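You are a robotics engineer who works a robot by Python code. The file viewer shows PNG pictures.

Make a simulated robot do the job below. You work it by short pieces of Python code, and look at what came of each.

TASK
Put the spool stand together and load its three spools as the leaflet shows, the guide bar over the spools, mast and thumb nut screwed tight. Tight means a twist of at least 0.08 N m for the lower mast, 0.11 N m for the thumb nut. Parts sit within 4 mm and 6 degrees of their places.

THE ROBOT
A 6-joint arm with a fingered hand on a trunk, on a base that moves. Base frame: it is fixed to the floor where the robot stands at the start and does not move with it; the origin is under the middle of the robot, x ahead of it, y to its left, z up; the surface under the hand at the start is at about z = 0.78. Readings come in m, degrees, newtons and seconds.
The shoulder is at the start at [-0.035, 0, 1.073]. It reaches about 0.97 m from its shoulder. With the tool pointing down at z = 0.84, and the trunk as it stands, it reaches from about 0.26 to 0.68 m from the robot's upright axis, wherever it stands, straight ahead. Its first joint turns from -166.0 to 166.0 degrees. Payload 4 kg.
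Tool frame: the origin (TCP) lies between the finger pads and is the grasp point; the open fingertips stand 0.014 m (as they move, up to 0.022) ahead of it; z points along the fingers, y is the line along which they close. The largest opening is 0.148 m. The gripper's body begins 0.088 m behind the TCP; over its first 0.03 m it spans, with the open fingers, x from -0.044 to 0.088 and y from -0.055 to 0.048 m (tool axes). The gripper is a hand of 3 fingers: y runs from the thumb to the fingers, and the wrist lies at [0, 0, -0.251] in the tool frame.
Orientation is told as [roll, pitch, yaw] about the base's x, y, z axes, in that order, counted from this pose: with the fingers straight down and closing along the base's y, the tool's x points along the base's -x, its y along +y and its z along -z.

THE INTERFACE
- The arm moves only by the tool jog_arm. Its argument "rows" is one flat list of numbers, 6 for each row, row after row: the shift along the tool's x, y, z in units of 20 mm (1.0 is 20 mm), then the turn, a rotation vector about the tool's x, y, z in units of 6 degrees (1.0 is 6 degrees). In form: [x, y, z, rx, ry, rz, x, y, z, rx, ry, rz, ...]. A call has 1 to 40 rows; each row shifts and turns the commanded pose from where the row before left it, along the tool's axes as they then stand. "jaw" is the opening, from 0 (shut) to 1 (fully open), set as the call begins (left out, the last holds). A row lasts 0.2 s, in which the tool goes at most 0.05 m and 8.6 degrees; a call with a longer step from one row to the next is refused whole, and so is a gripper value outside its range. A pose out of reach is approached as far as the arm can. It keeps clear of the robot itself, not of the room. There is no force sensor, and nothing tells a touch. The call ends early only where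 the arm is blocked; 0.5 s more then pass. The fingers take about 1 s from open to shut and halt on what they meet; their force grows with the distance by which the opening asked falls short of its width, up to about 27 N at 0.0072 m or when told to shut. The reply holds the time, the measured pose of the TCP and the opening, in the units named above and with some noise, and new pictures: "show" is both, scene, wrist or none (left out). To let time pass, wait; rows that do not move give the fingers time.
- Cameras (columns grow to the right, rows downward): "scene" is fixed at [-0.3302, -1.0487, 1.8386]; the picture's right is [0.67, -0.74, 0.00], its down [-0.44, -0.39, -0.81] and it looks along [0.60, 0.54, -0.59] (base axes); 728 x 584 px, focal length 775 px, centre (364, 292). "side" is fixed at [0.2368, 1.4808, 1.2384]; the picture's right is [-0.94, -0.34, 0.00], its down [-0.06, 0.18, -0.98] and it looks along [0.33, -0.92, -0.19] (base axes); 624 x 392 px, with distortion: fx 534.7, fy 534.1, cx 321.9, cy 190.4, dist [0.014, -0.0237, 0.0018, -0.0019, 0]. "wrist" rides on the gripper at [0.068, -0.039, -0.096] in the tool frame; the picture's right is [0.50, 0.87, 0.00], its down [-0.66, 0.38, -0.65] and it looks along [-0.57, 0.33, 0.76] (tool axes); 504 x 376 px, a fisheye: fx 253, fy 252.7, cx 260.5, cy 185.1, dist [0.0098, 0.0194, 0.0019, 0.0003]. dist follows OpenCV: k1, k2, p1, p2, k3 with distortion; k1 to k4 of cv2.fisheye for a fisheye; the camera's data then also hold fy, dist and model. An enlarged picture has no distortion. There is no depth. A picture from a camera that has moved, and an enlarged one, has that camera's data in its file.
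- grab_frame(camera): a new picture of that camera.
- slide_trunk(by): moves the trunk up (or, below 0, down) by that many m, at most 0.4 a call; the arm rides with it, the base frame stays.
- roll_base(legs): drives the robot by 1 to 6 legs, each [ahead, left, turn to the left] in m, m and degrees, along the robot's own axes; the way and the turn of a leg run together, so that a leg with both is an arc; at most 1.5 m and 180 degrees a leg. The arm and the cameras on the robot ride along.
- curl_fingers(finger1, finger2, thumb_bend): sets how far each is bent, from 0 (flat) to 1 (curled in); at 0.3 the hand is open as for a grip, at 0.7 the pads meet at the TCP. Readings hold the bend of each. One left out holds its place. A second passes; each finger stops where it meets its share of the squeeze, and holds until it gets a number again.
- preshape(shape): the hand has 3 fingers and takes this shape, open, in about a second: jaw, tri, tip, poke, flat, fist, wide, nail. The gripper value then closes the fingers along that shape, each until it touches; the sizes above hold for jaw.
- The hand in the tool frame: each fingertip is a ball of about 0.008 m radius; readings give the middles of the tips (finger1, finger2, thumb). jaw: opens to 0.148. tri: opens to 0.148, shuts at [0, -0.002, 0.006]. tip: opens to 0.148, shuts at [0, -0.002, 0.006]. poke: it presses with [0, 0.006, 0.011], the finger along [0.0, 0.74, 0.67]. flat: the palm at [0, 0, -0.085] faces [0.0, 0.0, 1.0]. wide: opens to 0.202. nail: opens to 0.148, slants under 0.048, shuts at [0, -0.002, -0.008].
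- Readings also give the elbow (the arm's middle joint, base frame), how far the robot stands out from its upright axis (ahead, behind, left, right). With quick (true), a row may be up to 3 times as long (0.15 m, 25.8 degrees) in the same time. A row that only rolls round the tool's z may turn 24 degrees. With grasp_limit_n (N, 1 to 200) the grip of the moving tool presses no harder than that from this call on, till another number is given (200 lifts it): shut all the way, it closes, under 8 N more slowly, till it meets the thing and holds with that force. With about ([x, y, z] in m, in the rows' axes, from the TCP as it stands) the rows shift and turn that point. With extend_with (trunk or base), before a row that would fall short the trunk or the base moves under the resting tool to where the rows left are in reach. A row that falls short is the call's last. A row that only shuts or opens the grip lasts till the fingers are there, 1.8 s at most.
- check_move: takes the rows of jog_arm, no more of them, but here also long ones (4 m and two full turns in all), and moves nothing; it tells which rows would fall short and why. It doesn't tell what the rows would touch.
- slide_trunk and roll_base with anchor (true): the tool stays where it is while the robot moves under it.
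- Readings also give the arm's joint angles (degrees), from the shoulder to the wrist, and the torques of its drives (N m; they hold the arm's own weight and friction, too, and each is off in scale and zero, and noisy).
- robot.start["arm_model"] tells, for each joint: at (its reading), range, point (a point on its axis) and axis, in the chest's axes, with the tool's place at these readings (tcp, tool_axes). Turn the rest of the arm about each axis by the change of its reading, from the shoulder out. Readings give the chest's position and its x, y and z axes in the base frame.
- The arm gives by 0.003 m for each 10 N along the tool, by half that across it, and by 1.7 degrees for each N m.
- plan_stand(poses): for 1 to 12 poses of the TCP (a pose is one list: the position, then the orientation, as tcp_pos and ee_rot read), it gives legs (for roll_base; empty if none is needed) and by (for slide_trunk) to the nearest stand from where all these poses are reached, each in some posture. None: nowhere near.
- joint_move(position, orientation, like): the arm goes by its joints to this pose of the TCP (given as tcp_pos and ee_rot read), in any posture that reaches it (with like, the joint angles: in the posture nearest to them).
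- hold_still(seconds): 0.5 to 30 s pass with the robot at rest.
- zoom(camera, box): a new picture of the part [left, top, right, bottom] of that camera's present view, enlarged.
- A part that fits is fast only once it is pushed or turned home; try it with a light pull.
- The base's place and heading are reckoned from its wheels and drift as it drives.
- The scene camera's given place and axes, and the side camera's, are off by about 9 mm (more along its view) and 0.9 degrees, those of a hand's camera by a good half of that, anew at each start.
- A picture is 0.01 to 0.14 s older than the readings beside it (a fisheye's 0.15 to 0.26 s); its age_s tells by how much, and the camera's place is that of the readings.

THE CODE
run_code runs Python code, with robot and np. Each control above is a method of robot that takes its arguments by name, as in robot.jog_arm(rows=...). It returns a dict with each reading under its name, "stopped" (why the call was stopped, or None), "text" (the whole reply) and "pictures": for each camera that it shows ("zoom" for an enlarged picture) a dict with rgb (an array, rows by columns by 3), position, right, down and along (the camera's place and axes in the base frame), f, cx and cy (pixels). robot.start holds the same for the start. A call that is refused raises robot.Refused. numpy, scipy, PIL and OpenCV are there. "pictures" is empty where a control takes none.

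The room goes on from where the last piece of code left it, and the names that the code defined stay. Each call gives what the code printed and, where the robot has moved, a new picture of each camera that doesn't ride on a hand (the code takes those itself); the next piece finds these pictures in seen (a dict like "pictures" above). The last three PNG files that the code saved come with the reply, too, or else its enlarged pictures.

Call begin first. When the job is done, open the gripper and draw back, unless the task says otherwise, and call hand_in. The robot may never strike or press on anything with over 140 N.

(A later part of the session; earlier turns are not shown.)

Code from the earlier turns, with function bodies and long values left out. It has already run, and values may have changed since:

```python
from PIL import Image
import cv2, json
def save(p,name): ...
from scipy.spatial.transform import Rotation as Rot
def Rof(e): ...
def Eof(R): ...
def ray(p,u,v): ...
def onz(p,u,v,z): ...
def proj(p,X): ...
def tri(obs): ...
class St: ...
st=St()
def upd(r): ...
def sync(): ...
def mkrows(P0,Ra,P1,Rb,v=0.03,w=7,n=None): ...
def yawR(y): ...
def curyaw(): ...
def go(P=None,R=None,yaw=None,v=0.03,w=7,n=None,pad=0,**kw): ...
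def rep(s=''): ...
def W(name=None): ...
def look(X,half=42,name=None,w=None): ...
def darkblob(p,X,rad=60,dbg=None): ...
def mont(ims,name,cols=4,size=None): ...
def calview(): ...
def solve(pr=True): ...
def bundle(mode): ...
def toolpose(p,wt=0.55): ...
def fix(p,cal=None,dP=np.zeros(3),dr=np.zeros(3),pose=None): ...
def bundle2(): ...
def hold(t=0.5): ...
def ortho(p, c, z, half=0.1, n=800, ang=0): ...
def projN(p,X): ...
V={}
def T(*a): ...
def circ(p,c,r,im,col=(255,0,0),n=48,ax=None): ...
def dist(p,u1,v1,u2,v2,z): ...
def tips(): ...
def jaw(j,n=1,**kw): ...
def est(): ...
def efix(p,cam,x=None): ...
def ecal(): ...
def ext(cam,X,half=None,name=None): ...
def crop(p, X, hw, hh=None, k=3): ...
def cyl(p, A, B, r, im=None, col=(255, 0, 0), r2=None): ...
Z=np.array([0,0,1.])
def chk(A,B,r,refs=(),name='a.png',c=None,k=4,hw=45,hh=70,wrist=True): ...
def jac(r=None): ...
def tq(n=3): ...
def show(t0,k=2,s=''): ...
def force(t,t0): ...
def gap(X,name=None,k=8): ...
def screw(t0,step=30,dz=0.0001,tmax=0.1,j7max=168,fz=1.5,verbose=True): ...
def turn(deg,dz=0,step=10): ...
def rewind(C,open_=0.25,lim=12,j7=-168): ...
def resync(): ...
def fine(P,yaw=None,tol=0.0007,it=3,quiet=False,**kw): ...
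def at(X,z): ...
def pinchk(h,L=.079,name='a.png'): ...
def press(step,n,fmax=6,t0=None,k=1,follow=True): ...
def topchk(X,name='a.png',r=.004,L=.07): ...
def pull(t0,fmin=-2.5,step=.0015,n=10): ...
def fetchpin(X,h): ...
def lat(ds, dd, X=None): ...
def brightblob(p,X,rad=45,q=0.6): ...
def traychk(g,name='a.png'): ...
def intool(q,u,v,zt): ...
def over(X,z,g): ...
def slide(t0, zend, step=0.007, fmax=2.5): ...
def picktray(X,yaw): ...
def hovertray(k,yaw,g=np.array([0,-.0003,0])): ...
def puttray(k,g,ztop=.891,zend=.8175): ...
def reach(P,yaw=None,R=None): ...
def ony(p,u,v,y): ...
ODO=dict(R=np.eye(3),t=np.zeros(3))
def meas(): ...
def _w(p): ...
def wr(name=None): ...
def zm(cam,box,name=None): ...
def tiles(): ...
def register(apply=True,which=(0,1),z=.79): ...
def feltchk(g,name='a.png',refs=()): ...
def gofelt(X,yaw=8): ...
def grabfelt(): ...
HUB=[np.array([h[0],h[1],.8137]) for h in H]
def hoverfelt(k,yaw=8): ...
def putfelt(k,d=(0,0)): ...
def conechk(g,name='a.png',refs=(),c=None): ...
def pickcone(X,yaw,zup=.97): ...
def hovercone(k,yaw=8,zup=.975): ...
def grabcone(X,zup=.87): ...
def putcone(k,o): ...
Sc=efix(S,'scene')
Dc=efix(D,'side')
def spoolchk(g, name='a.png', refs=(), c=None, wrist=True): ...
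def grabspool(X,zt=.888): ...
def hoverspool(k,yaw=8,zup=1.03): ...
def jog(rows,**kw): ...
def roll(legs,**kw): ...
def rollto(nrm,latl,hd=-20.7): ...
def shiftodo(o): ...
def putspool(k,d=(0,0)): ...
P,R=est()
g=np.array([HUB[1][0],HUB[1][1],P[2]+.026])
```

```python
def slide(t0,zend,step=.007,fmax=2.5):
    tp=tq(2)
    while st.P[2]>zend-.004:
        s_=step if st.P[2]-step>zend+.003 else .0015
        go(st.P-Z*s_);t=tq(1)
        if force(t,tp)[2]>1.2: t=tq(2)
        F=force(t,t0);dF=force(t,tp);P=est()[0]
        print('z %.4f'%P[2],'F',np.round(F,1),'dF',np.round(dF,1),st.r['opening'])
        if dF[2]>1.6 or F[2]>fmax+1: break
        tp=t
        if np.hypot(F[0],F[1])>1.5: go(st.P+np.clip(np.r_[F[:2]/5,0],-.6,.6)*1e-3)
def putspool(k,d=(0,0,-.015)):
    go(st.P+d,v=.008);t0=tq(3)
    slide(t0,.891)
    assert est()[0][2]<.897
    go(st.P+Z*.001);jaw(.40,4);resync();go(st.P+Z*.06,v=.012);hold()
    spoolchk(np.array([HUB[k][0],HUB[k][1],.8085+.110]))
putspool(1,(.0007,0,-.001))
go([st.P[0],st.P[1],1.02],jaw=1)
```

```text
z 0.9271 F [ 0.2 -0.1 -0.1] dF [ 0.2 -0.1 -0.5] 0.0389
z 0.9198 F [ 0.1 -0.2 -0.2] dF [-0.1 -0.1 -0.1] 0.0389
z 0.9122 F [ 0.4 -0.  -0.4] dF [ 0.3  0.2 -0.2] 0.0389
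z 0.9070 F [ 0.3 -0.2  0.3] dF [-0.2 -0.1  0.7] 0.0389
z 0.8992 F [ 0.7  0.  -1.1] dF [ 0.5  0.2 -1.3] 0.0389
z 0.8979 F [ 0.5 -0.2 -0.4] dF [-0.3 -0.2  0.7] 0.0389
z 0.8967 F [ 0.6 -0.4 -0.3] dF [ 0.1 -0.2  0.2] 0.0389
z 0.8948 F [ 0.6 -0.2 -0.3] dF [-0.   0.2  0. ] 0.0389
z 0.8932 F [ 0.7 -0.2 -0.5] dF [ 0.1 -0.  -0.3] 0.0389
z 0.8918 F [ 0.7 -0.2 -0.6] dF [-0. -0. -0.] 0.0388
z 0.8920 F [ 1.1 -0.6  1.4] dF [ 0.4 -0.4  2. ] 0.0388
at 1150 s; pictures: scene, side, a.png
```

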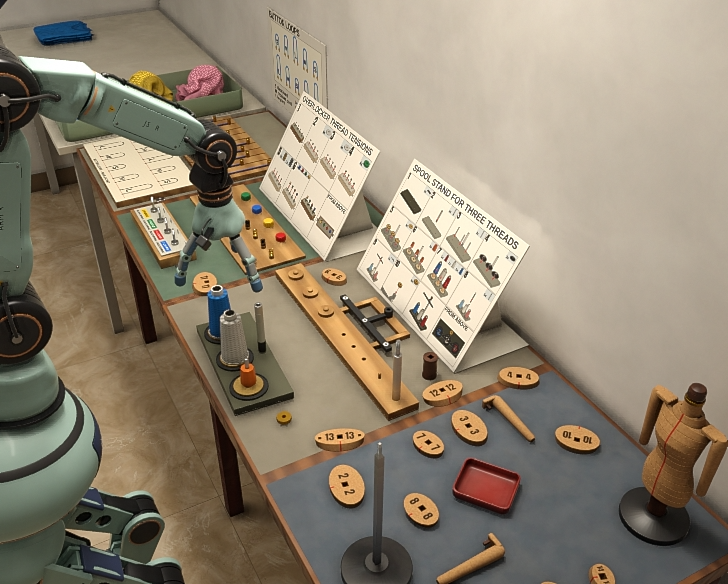

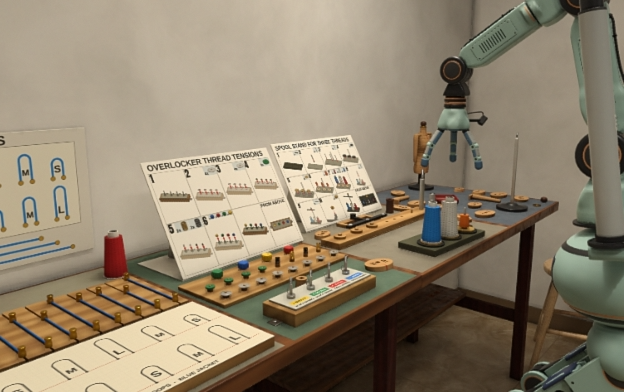

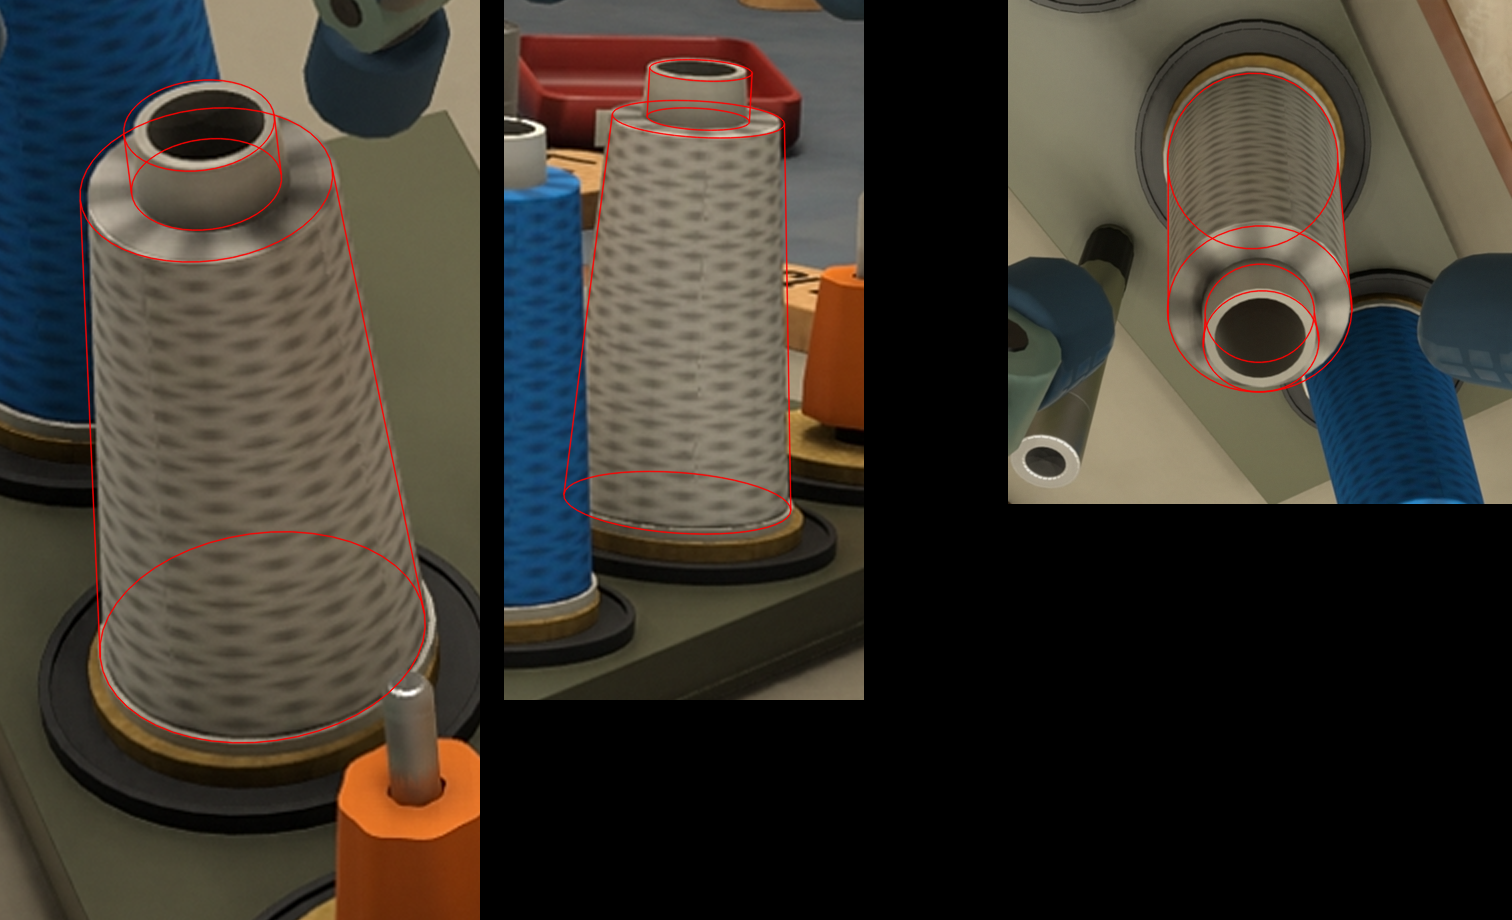

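```python
register();
rs=efix(zm('side',[80,205,150,295]),'side');save(rs,'b.png')
go([.52,.12,1.12],yaw=20);hold();V['l1']=W()
go([.40,.25,1.15],yaw=60);hold();V['l2']=W();rep()
mont([cv2.resize(V[k]['rgb'],None,fx=1.5,fy=1.5)[::-1,::-1] for k in('l1','l2')],'a.png',cols=2)
```

```text
reg n 181 inl 92 shift mm [ 1.1732 -0.2498] deg -1.5786801658556724 [array([-0.09,  0.09]), array([ 1.51, -0.08])]
 P [0.3982 0.2498 1.1494] E [0.1, -0.2, 61.8] err mm [-1.8 -0.2 -0.6] deg [-0.1 -0.2 -0.2] op 0.1473 tq [0.34, -10.02, -0.74, -6.36, 0.01, 0.01, -0.03] j [-57.7, -0.7, 0.0, 98.3, -8.2, 77.1, -112.0]
at 1167 s; pictures: scene, side, b.png, a.png
```

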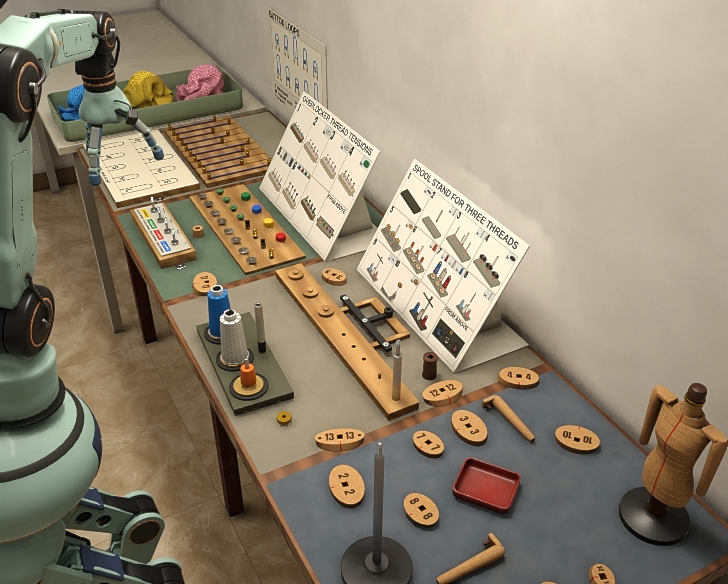

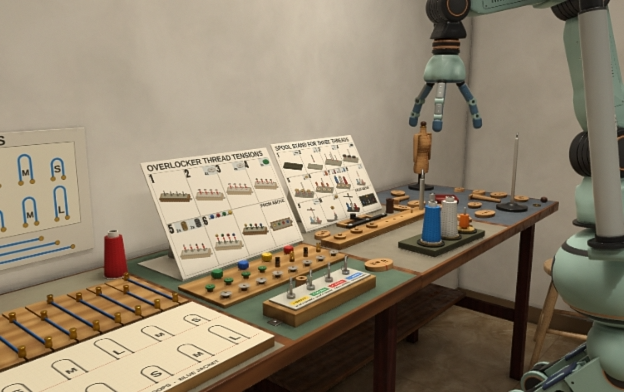

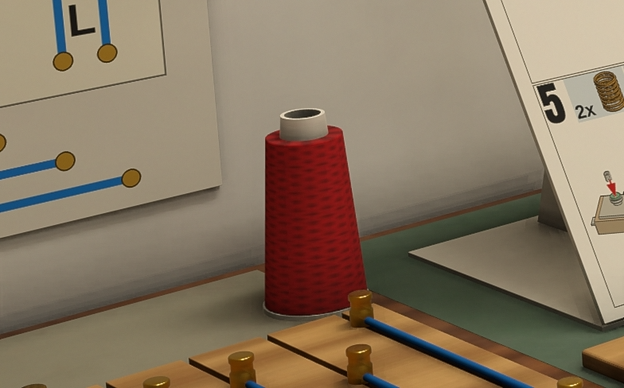

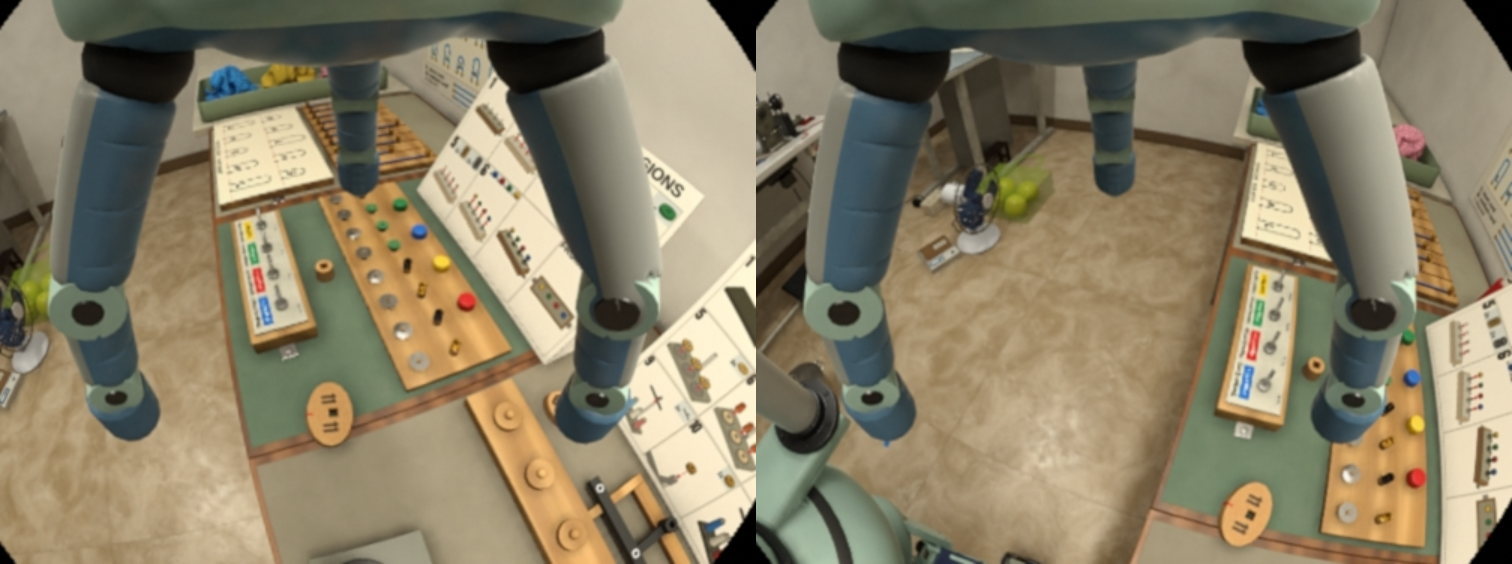

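```python
NV=np.array([.935,-.353]);TV=np.array([.353,.935])
def nl(X): return np.round([X[:2]@NV,X[:2]@TV,X[2]],3)
RD=onz(rs,302.5,114,.89);print(RD,nl(RD),nl(onz(rs,316,304,.78)))
print('back edge',nl(onz(rs,100,306,.78)),nl(onz(rs,500,203,.78)))
print('leaflet foot',nl(onz(rs,408,253,.78)),nl(onz(rs,612,325,.785)),'top',nl(T(Sc,303,92,Dc,141,163)))
q=V['l2'];f=lambda u,v:((756*2-1-u)/1.5,(563-v)/1.5)
print('fan',nl(onz(q,*f(980,240),0)),'basket',nl(onz(q,*f(1030,210),0)),'edge',nl(onz(q,*f(1225,260),.78)),nl(onz(q,*f(1160,500),.78)),'far wall',nl(onz(q,*f(1180,140),0)))
print('legs',nl(onz(Sc,233,515,0)),nl(onz(Sc,150,341,0)),nl(onz(Sc,116,331,0)))
print(st.r['robot x, y, heading'],rollto(.05,.05),st.r['trunk travel left (down, up)'])
```

```text
[1.1233 0.4913 0.89  ] [0.877 0.856 0.89 ] [0.876 0.857 0.78 ]
back edge [0.963 0.938 0.78 ] [0.955 0.689 0.78 ]
[1.0863 0.4196 1.0435] [[0.1, -1.0], [0.5, 1.0]]
leaflet foot [0.914 0.778 0.78 ] [0.715 0.774 0.785] top [0.868 0.776 1.043]
fan [-0.878  1.346  0.   ] basket [-0.747  1.649  0.   ] edge [0.319 0.801 0.78 ] [0.33  0.383 0.78 ] far wall [-0.177  2.733 -0.   ]
legs [0.406 0.353 0.   ] [0.407 1.239 0.   ] [0.31  1.356 0.   ]
[0.063, 0.0374, -19.3] (-0.003656198116638873, -0.0049407256841567295, 0.21922929857135998) [-0.225, 0.092]
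at 1167 s; pictures: none, as the robot has not moved
```

```python
go([.465,-.115,1.15],yaw=-50)
a_,l_,t_=rollto(.05,.88);print(a_,l_,t_)
roll([[a_,l_,0]])
V['r0']=W();Image.fromarray(cv2.resize(V['r0']['rgb'],None,fx=2,fy=2)).save('a.png')
w=V['r0'];V['r0z']=look(RD,45,'b.png')
```

```text
-0.007035497597050633 0.82447384442026 0.21922929857135998
[0.3425, 0.8259, -18.8] [0.513, 0.302, 0.359, 0.26] None
 P [0.771  0.6722 1.1492] E [0.0, 0.0, -47.6] err mm [-0.1  0.1 -0.6] deg [ 0.  -0.   0.1] op 0.1473 tq [1.25, -12.54, -0.66, -6.2, -0.02, 0.06, -0.03] j [-0.9, 1.6, 0.0, 90.2, -0.1, 78.4, -60.4]
at 1179 s; pictures: scene, side, a.png, b.png
```

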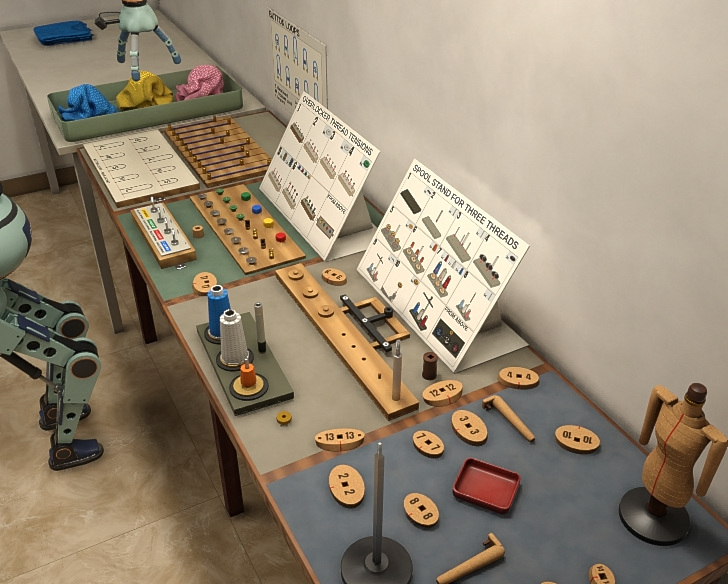

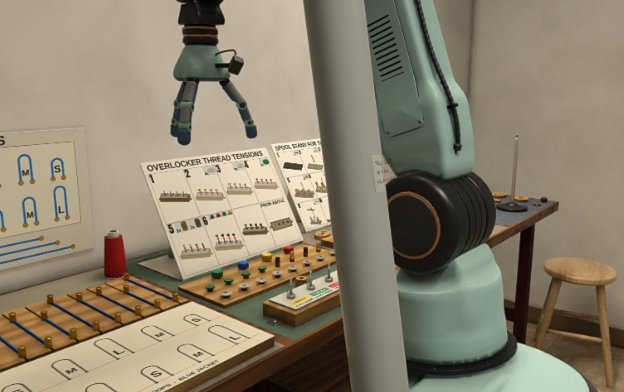

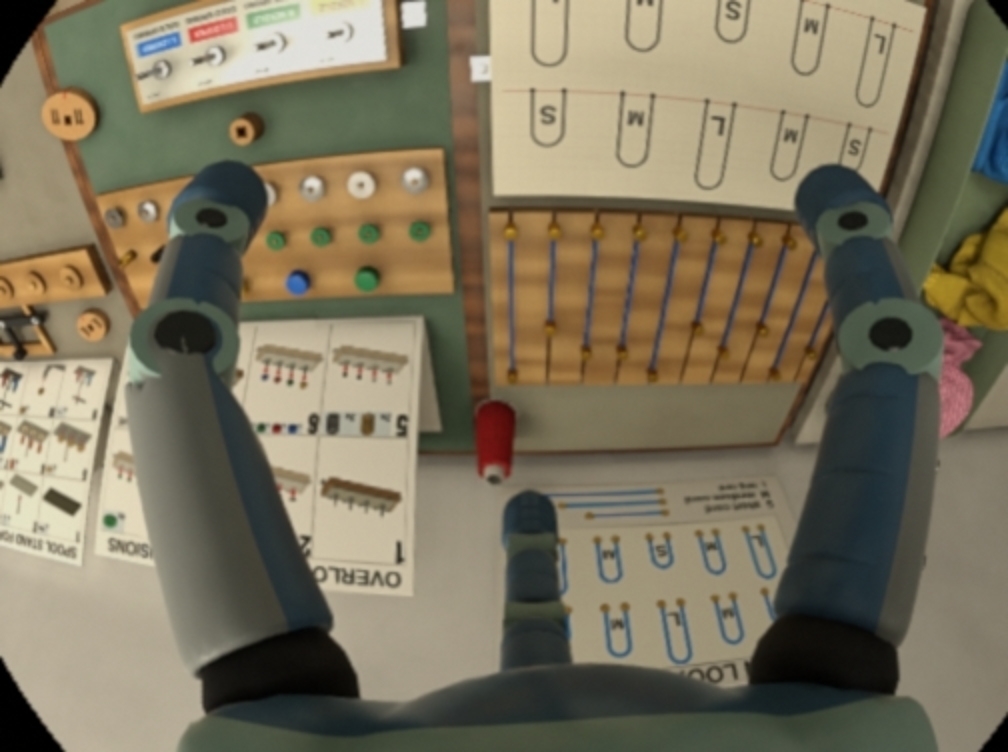

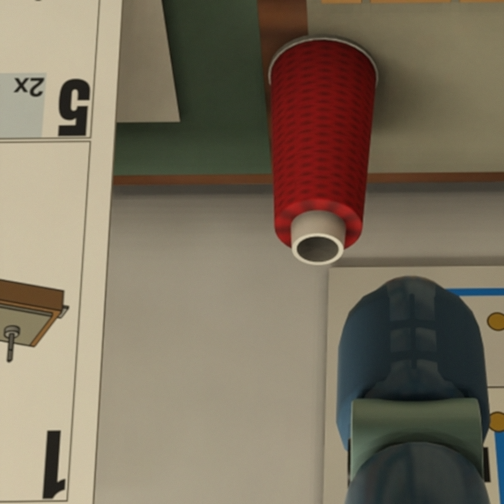

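```python
q=V['r0z'];Xr=onz(q,317.5,249,.89);print(nl(Xr),nl(onz(q,323,78,.78)),nl(RD))
e1,e2=onz(V['r0'],420/2,455/2,.78),onz(V['r0'],770/2,446/2,.78);print(nl(e1),nl(e2),nl(onz(q,115,184,.78)),nl(onz(q,500,181,.78)))
print('poster',nl(T(rs,219,186,q,329,267)))
go([.74,.68,1.12],yaw=-200);hold();V['r1']=W();Image.fromarray(cv2.resize(V['r1']['rgb'],None,fx=2,fy=2)).save('a.png')
```

```text
[0.885 0.881 0.89 ] [0.889 0.881 0.78 ] [0.877 0.856 0.89 ]
[0.976 0.768 0.78 ] [0.96  1.309 0.78 ] [0.975 0.765 0.78 ] [0.969 0.979 0.78 ]
[1.1975 0.489  0.8452] [[-13.9, -9.8], [-10.3, -15.6]]
poster [0.947 0.88  0.845]
at 1184 s; pictures: scene, side, a.png
```

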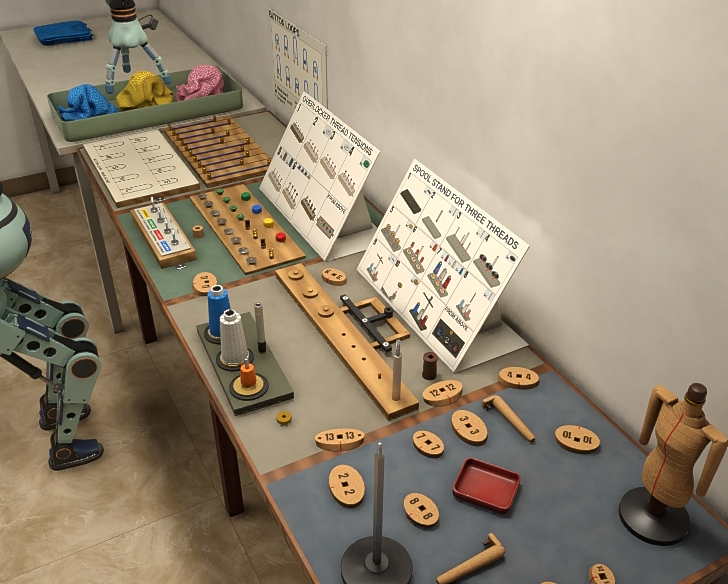

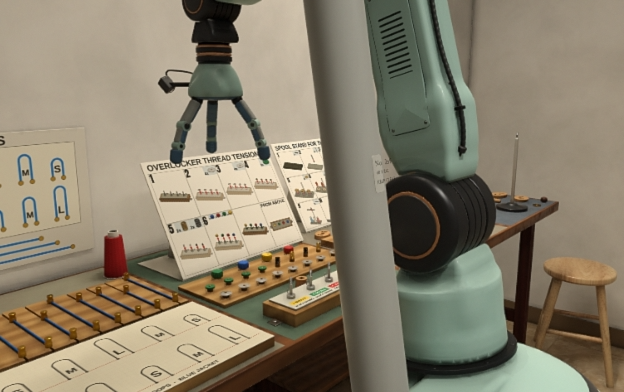

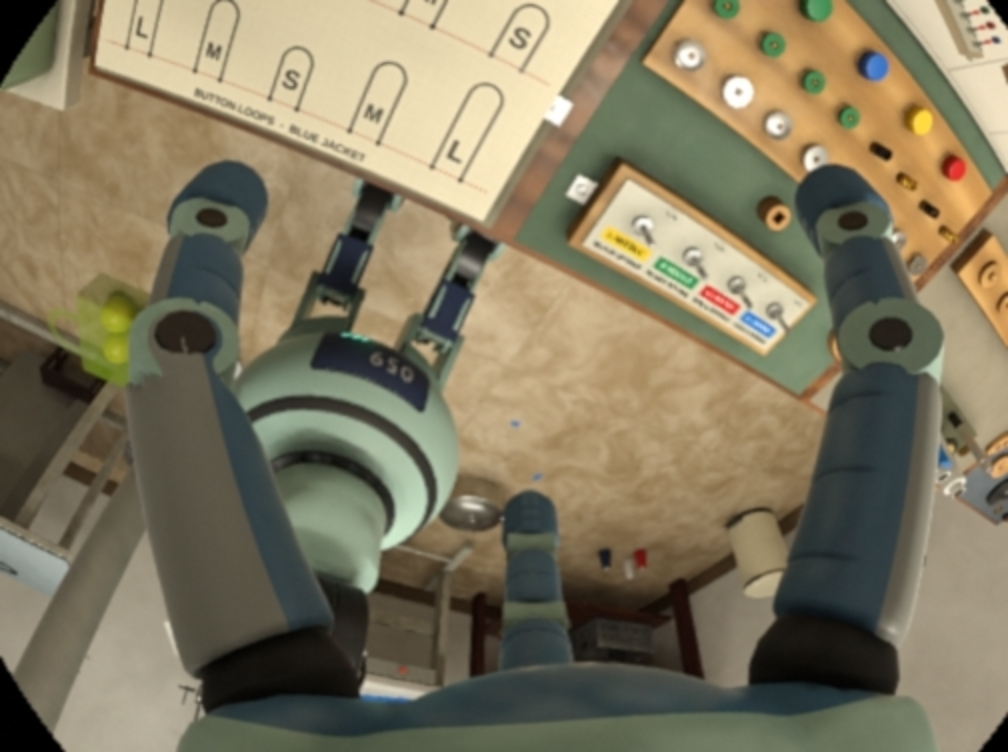

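```python
def rotodo(deg,c,o):
    Rz=Rot.from_rotvec([0,0,np.radians(deg)]).as_matrix();c=np.r_[c[:2],0];t=c-Rz@c+np.r_[o[:2],0]
    ODO['R']=Rz@ODO['R'];ODO['t']=Rz@ODO['t']+t;st.R=Rz@st.R;st.P=Rz@st.P+t
    return Rz,t
def mv(p,Rz,t):
    p=dict(p);p['position']=Rz@p['position']+t
    for k in('right','down','along'):p[k]=Rz@p[k]
    return p
Rz,t=rotodo(-1.7,Xr,RD-Xr)
q=mv(V['r0z'],Rz,t);print('poster',nl(T(rs,219,186,q,329,267)))
q=mv(V['r1'],Rz,t)
print('edge',nl(onz(q,500/2,240/2,.78)),nl(onz(q,800/2,398/2,.78)),nl(onz(q,92/2,72/2,.78)))
for z_ in(.70,.75,.8):print('belly',nl(onz(q,385/2,343/2,z_)))
print(rollto(0,0),rollto(.18,.88))
```

```text
[1.2184 0.4567 0.8267] [[1.1, 0.8], [0.8, 1.2]]
poster [0.978 0.857 0.827]
edge [0.318 0.836 0.78 ] [0.321 0.384 0.78 ] [0.319 1.29  0.78 ]
belly [0.079 0.886 0.7  ]
belly [0.121 0.889 0.75 ]
belly [0.163 0.893 0.8  ]
(-0.03025458712501161, -0.891646420752989, 1.4192292985713628) (0.1275484215713622, -0.007928433131161663, 1.4192292985713628)
at 1184 s; pictures: none, as the robot has not moved
```

```python
go([.74,.68,1.15],yaw=-86,jaw=.42)
roll([[.138,0,0]]);print(rollto(0,.88))
def tilt(deg,yaw,az=-20.7):
    # fingers lean toward azimuth az
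    ax=np.array([np.sin(np.radians(az)),-np.cos(np.radians(az)),0]);return Rot.from_rotvec(np.radians(deg)*ax).as_matrix()@yawR(yaw)
print(tilt(10,-86)[:,2])
def XY(n,l,z): return np.r_[n*NV+l*TV,z]
for a_ in(0,6,9,12,15):
    for z_ in(.864,.93): print(a_,z_,reach([RD[0],RD[1],z_],R=tilt(a_,-86))[:70].split('\n')[0])
go(XY(.72,.87,1.03),yaw=-60);hold();V['r2']=look(RD,50,'a.png');W('b.png');rep()
```

```text
[0.4767, 0.7836, -18.8] [0.464, 0.302, 0.357, 0.26] None
 P [0.8674 0.6282 1.1498] E [0.1, 0.0, -82.8] err mm [-0.3  0.1  0. ] deg [-0.1  0.   0.1] op 0.0617 tq [1.14, -11.21, -0.72, -6.27, -0.02, 0.06, -0.04] j [-2.3, -2.3, 0.0, 95.3, -0.4, 77.2, -23.7]
(-0.19340340178301113, -0.015896294475356045, 1.4192292985713628)
[ 0.1624 -0.0614 -0.9848]
0 0.864 every row is in reach
0 0.93 would fall short: row 4 (row 4: the arm is stretched; short by 0.006 m
6 0.864 every row is in reach
6 0.93 every row is in reach
9 0.864 every row is in reach
9 0.93 every row is in reach
12 0.864 every row is in reach
12 0.93 every row is in reach
15 0.864 every row is in reach
15 0.93 every row is in reach
 P [0.9778 0.559  1.0293] E [-0.1, -0.1, -56.5] err mm [-2.5 -0.3 -0.7] deg [ 0.1 -0.1 -0.2] op 0.0617 tq [1.23, -18.61, -0.62, -5.86, -0.01, 0.01, 0.02] j [0.8, 21.4, 0.0, 80.7, 0.0, 68.3, -53.0]
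at 1192 s; pictures: scene, side, a.png, b.png
```

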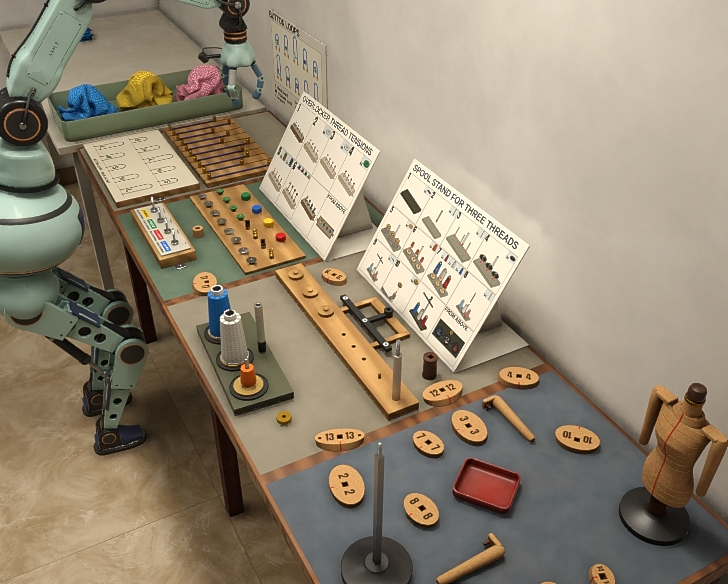

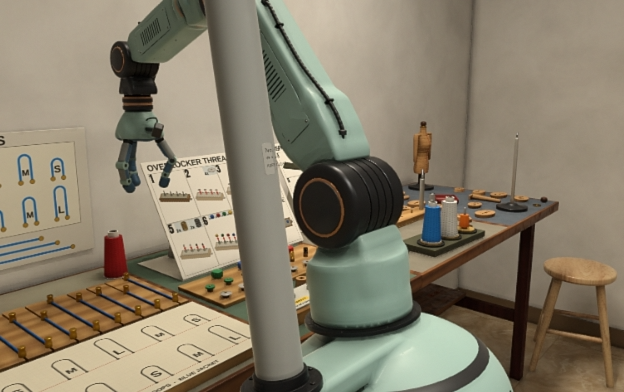

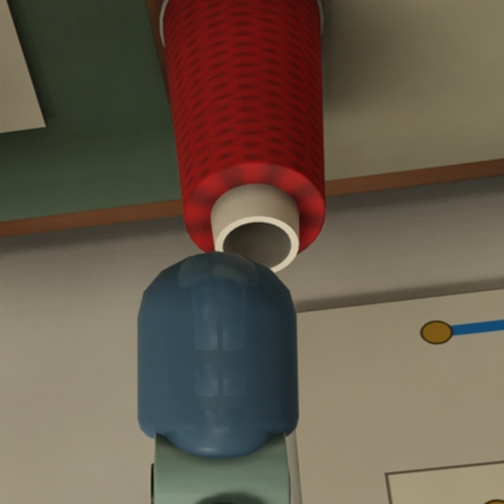

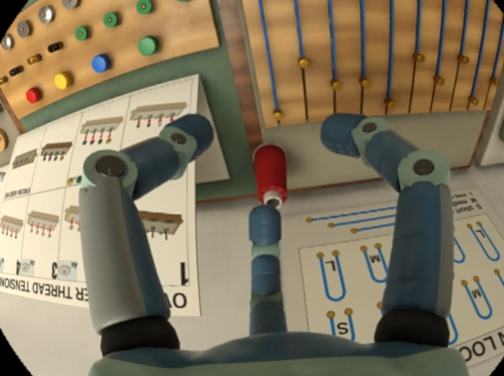

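```python
RD2=onz(V['r2'],257,245,.89);print(nl(RD2),nl(RD))
Rt=tilt(8,-86)
go(XY(.80,.868,.98),R=Rt,v=.015);go(np.r_[RD2[:2]-.012*NV+.006*TV,.935],v=.01);hold();rep()
V['r3']=look(RD2,50);im=V['r3']['rgb'].copy();circ(V['r3'],RD2,.012,im);mont([im,W()],'a.png');zm('side',[60,140,190,290],'b.png')
```

```text
[0.877 0.858 0.89 ] [0.877 0.856 0.89 ]
 P [1.1134 0.5028 0.9353] E [7.4, -3.5, -82.8] err mm [-1.3 -0.6  0.3] deg [-0.1 -0.2 -0.1] op 0.0617 tq [1.35, -24.08, -0.74, -6.15, 0.0, -0.17, -0.03] j [0.8, 45.9, 0.0, 52.1, 0.4, 64.1, -27.1]
at 1197 s; pictures: scene, side, a.png, b.png
```

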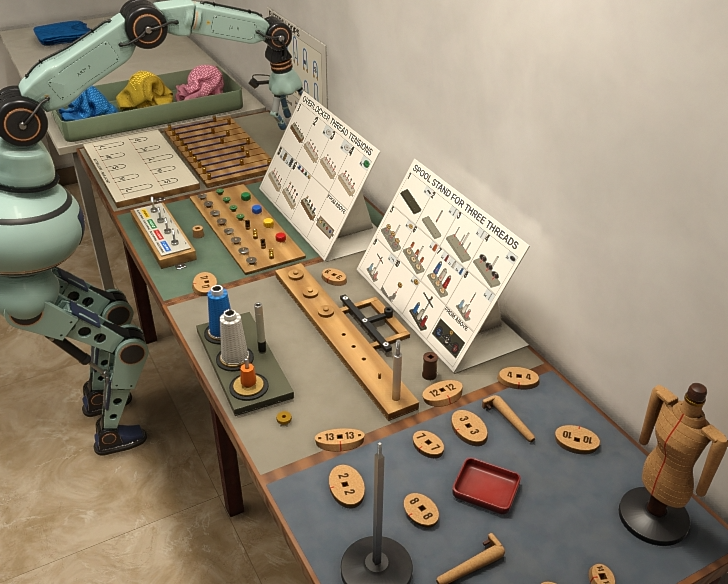

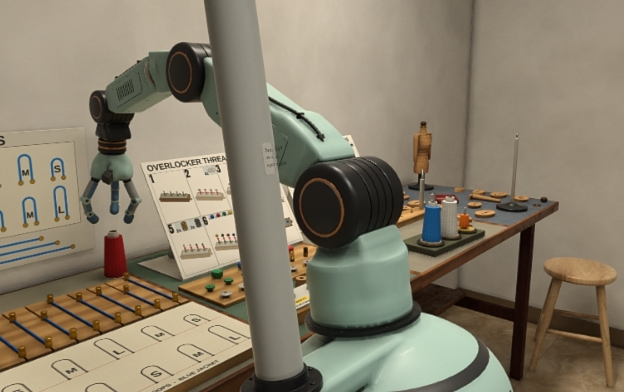

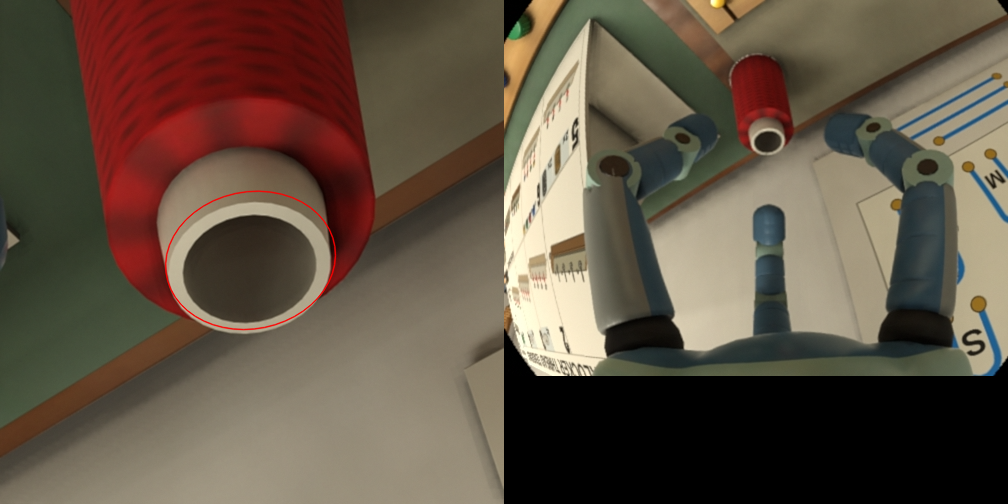

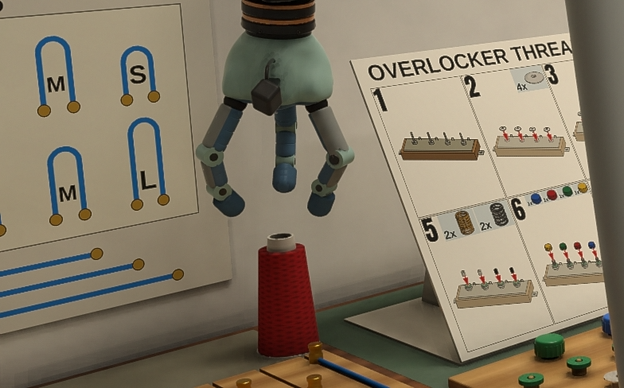

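```python
RD3=onz(V['r3'],249.5,268,.89);print(nl(RD3))
Xc=RD3-np.r_[NV*.0008,0]
fine([Xc[0],Xc[1],.915],v=.008);t0=tq(2);go([Xc[0],Xc[1],.89],v=.006);show(t0);fine([Xc[0],Xc[1],.864],v=.006);show(t0)
jaw(.33,2);jaw(0,5,grasp_limit_n=10);print(st.r['opening'],tips().tolist())
go(st.P+Z*.012,v=.004);resync();go(st.P+Z*.03,v=.008);hold();rep()
P,R=est();g=P+R@[0,0,.006]+Z*.032
q=crop(ext('side',g-Z*.05),g-Z*.05,120,190,k=2);im=cyl(q,g,g-Z*.012,.012);cyl(q,g-Z*.012,g-Z*.11,.0202,im,r2=.027)
q=look(g-Z*.03,75);im2=cyl(q,g,g-Z*.012,.012);cyl(q,g-Z*.012,g-Z*.11,.0202,im2,r2=.027);mont([im,im2],'a.png')
```

```text
[0.877 0.858 0.89 ]
fine [1.1234 0.4932 0.915 ] err [ 0.7 -0.6  0.3] it 2 E [7.4, -3.5, -82.8]
 cmd [1.1234 0.4932 0.89  ] P [1.1231 0.4931 0.89  ] yaw -82.3 F [ 0.2  0.1 -0.2] dT [-0.025 -0.005  0.   ] op 0.0617
fine [1.1234 0.4932 0.864 ] err [-0.5  0.  -0. ] it 1 E [7.5, -3.5, -82.9]
 cmd [1.1239 0.4931 0.864 ] P [1.1242 0.4931 0.8641] yaw -82.3 F [ 0.2  0.  -0.1] dT [-0.02  0.01 -0.01] op 0.0617
0.0383 [[0.0231, 0.0145, 0.0057], [-0.0232, 0.0141, 0.0058], [0.0005, -0.0272, 0.0061]]
 P [1.1248 0.4939 0.9065] E [7.5, -3.6, -82.8] err mm [ 0.2  1.3 -0.6] deg [-0.2 -0.3 -0.1] op 0.0386 tq [1.5, -24.96, -0.65, -6.63, 0.01, -0.15, -0.02] j [1.2, 50.7, 0.0, 47.4, 0.5, 64.1, -27.5]
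at 1214 s; pictures: scene, side, a.png
```

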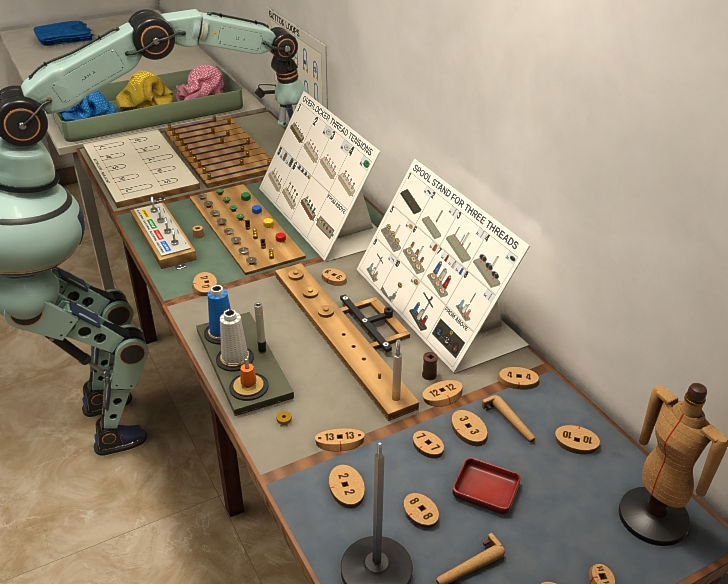

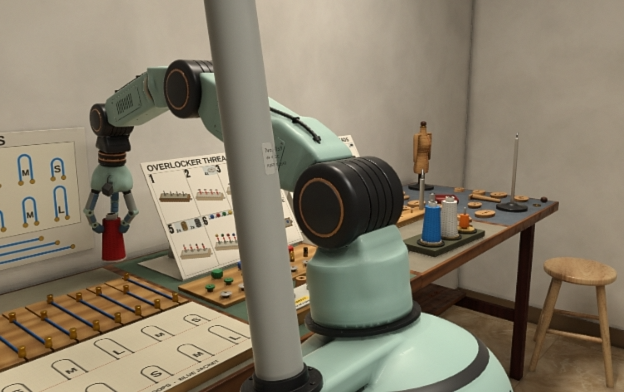

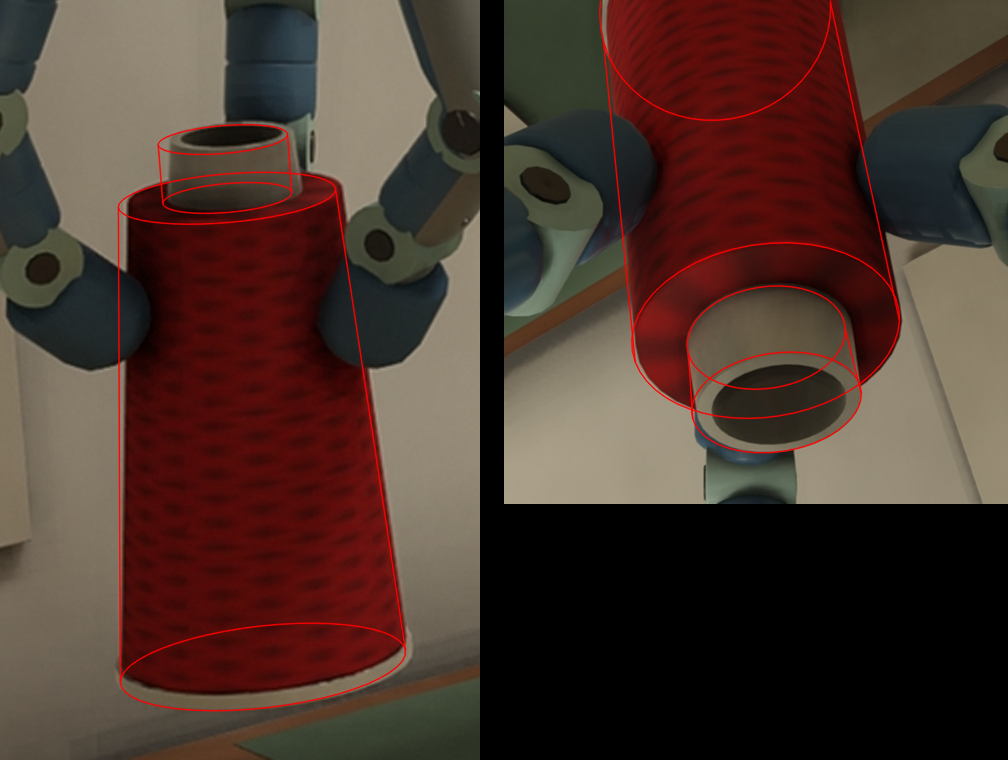

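```python
go(XY(.82,.868,.96),v=.012);go(XY(.72,.875,1.04),v=.02);go(XY(.61,.89,1.13),v=.025)
a_,l_,t_=rollto(.05,.89);roll([[a_,0,0]])
a_,l_,t_=rollto(.05,.02);print(a_,l_,t_)
roll([[a_,l_,0]]);print(st.r['opening'],rollto(.05,.02))
def gred():
    P,R=est();return P+R@[0,0,.006]+Z*.032
g=gred();spoolchk(g,c=g-Z*.06)
```

```text
[0.3426, 0.8292, -18.5] [0.471, 0.303, 0.357, 0.26] None
 P [0.7502 0.6702 1.1287] E [7.1, -3.3, -82.7] err mm [-0.6 -0.4  0.9] deg [ 0. -0.  0.] op 0.0385 tq [1.36, -11.14, -0.74, -6.67, 0.0, -0.16, -0.03] j [-1.4, -3.9, 0.0, 101.2, -0.1, 65.1, -24.7]
0.016100572956792458 -0.8739145432719687 1.119229298571362
[0.0688, 0.0026, -18.7] [0.472, 0.302, 0.356, 0.26] None
 P [ 0.4378 -0.1371  1.128 ] E [7.2, -3.2, -82.9] err mm [0.1 0.3 0.4] deg [-0. -0.  0.] op 0.0381 tq [1.35, -11.14, -0.71, -6.61, 0.06, -0.17, -0.05] j [-1.4, -3.9, 0.0, 101.2, -0.1, 65.1, -24.7]
0.0381 (0.013036938092777315, -0.003360192713573344, 1.3192292985713614)
at 1229 s; pictures: scene, side, a.png
```

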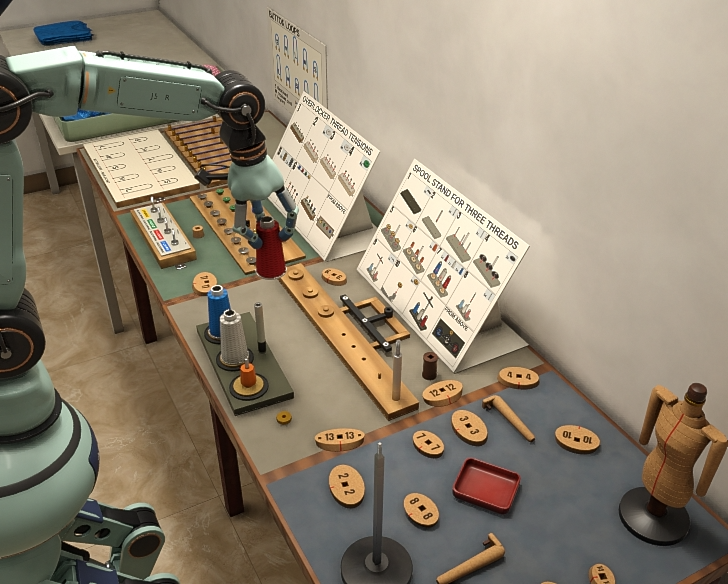

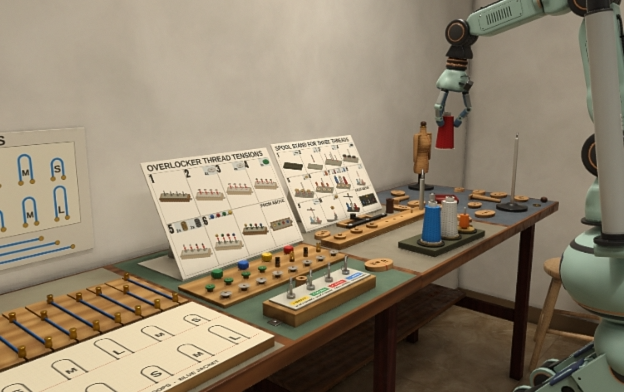

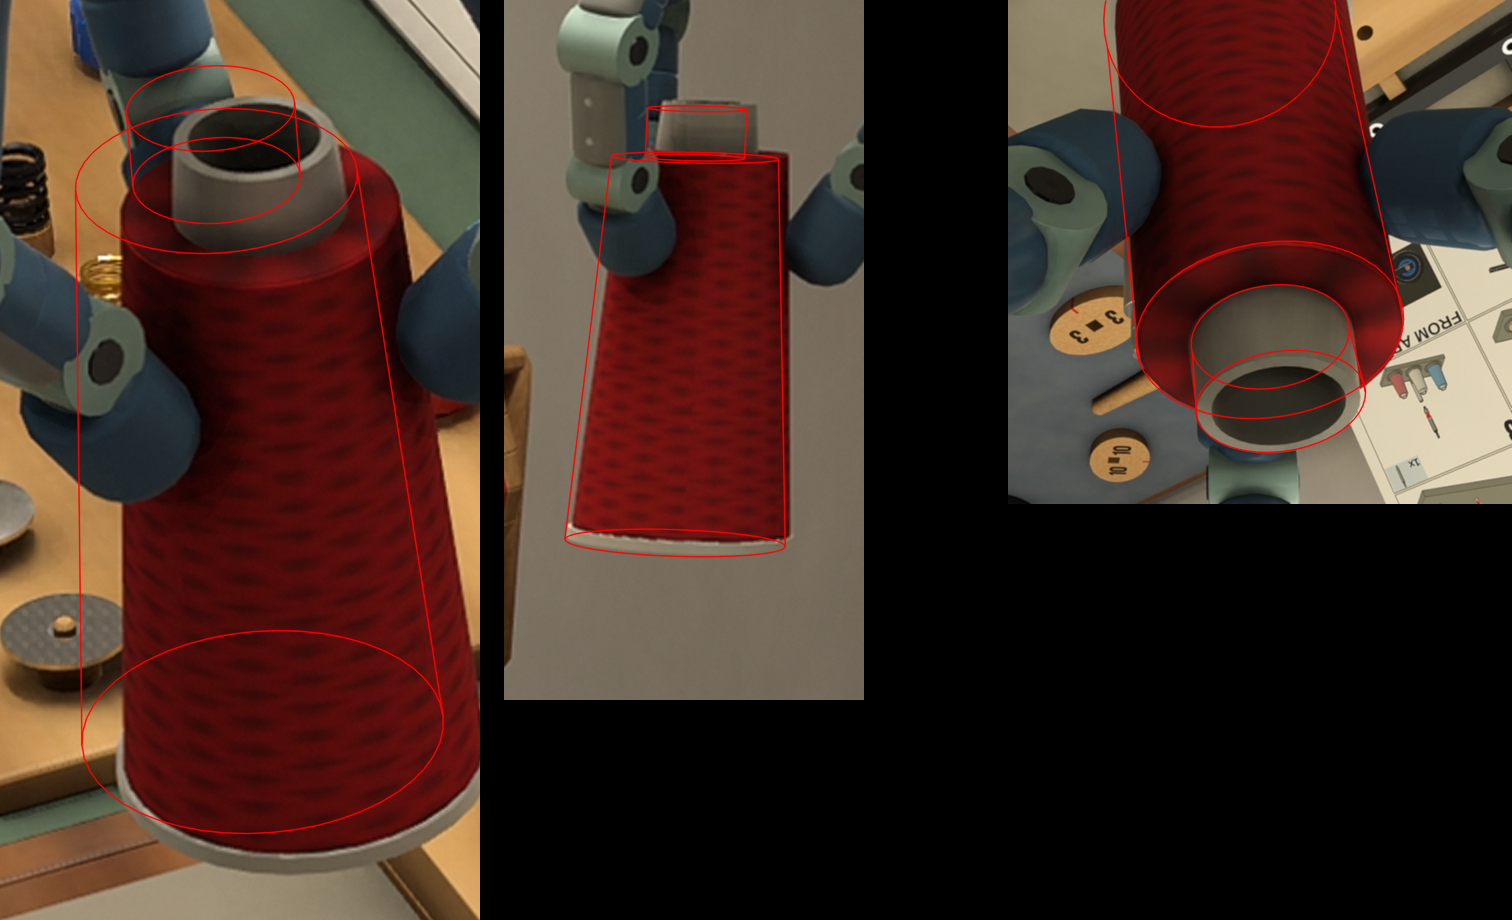

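```python
shiftodo(lat(43,8,g-Z*.05))
Rr=Rot.from_rotvec([0,0,np.radians(58)]).as_matrix()@st.R
go(st.P-Z*.07,R=Rr,v=.02)
tg=lambda z:np.array([HUB[2][0],HUB[2][1],z])-np.r_[(st.R@[0,0,.006])[:2],0]
print(reach(tg(1.02)))
go(tg(1.02),v=.015);fine(tg(.975),v=.01)
g=np.array([HUB[2][0],HUB[2][1],gred()[2]]);spoolchk(g,refs=[(HUB[2]+Z*.036,HUB[2],.0125,.0155)],c=g-Z*.095)
```

```text
offset mm [ -0.6712 -10.4545]
every row is in reach
fingertips at the last pose, as now bent (base frame): [[0.383, -0.091, 1.014], [0.426, -0.11, 1.017], [0.388, -0.138, 1.011]]
fine [ 0.3657 -0.137   0.975 ] err [ 0.4 -0.4  0.5] it 1 E [7.1, -3.2, -25.0]
at 1236 s; pictures: scene, side, a.png
```

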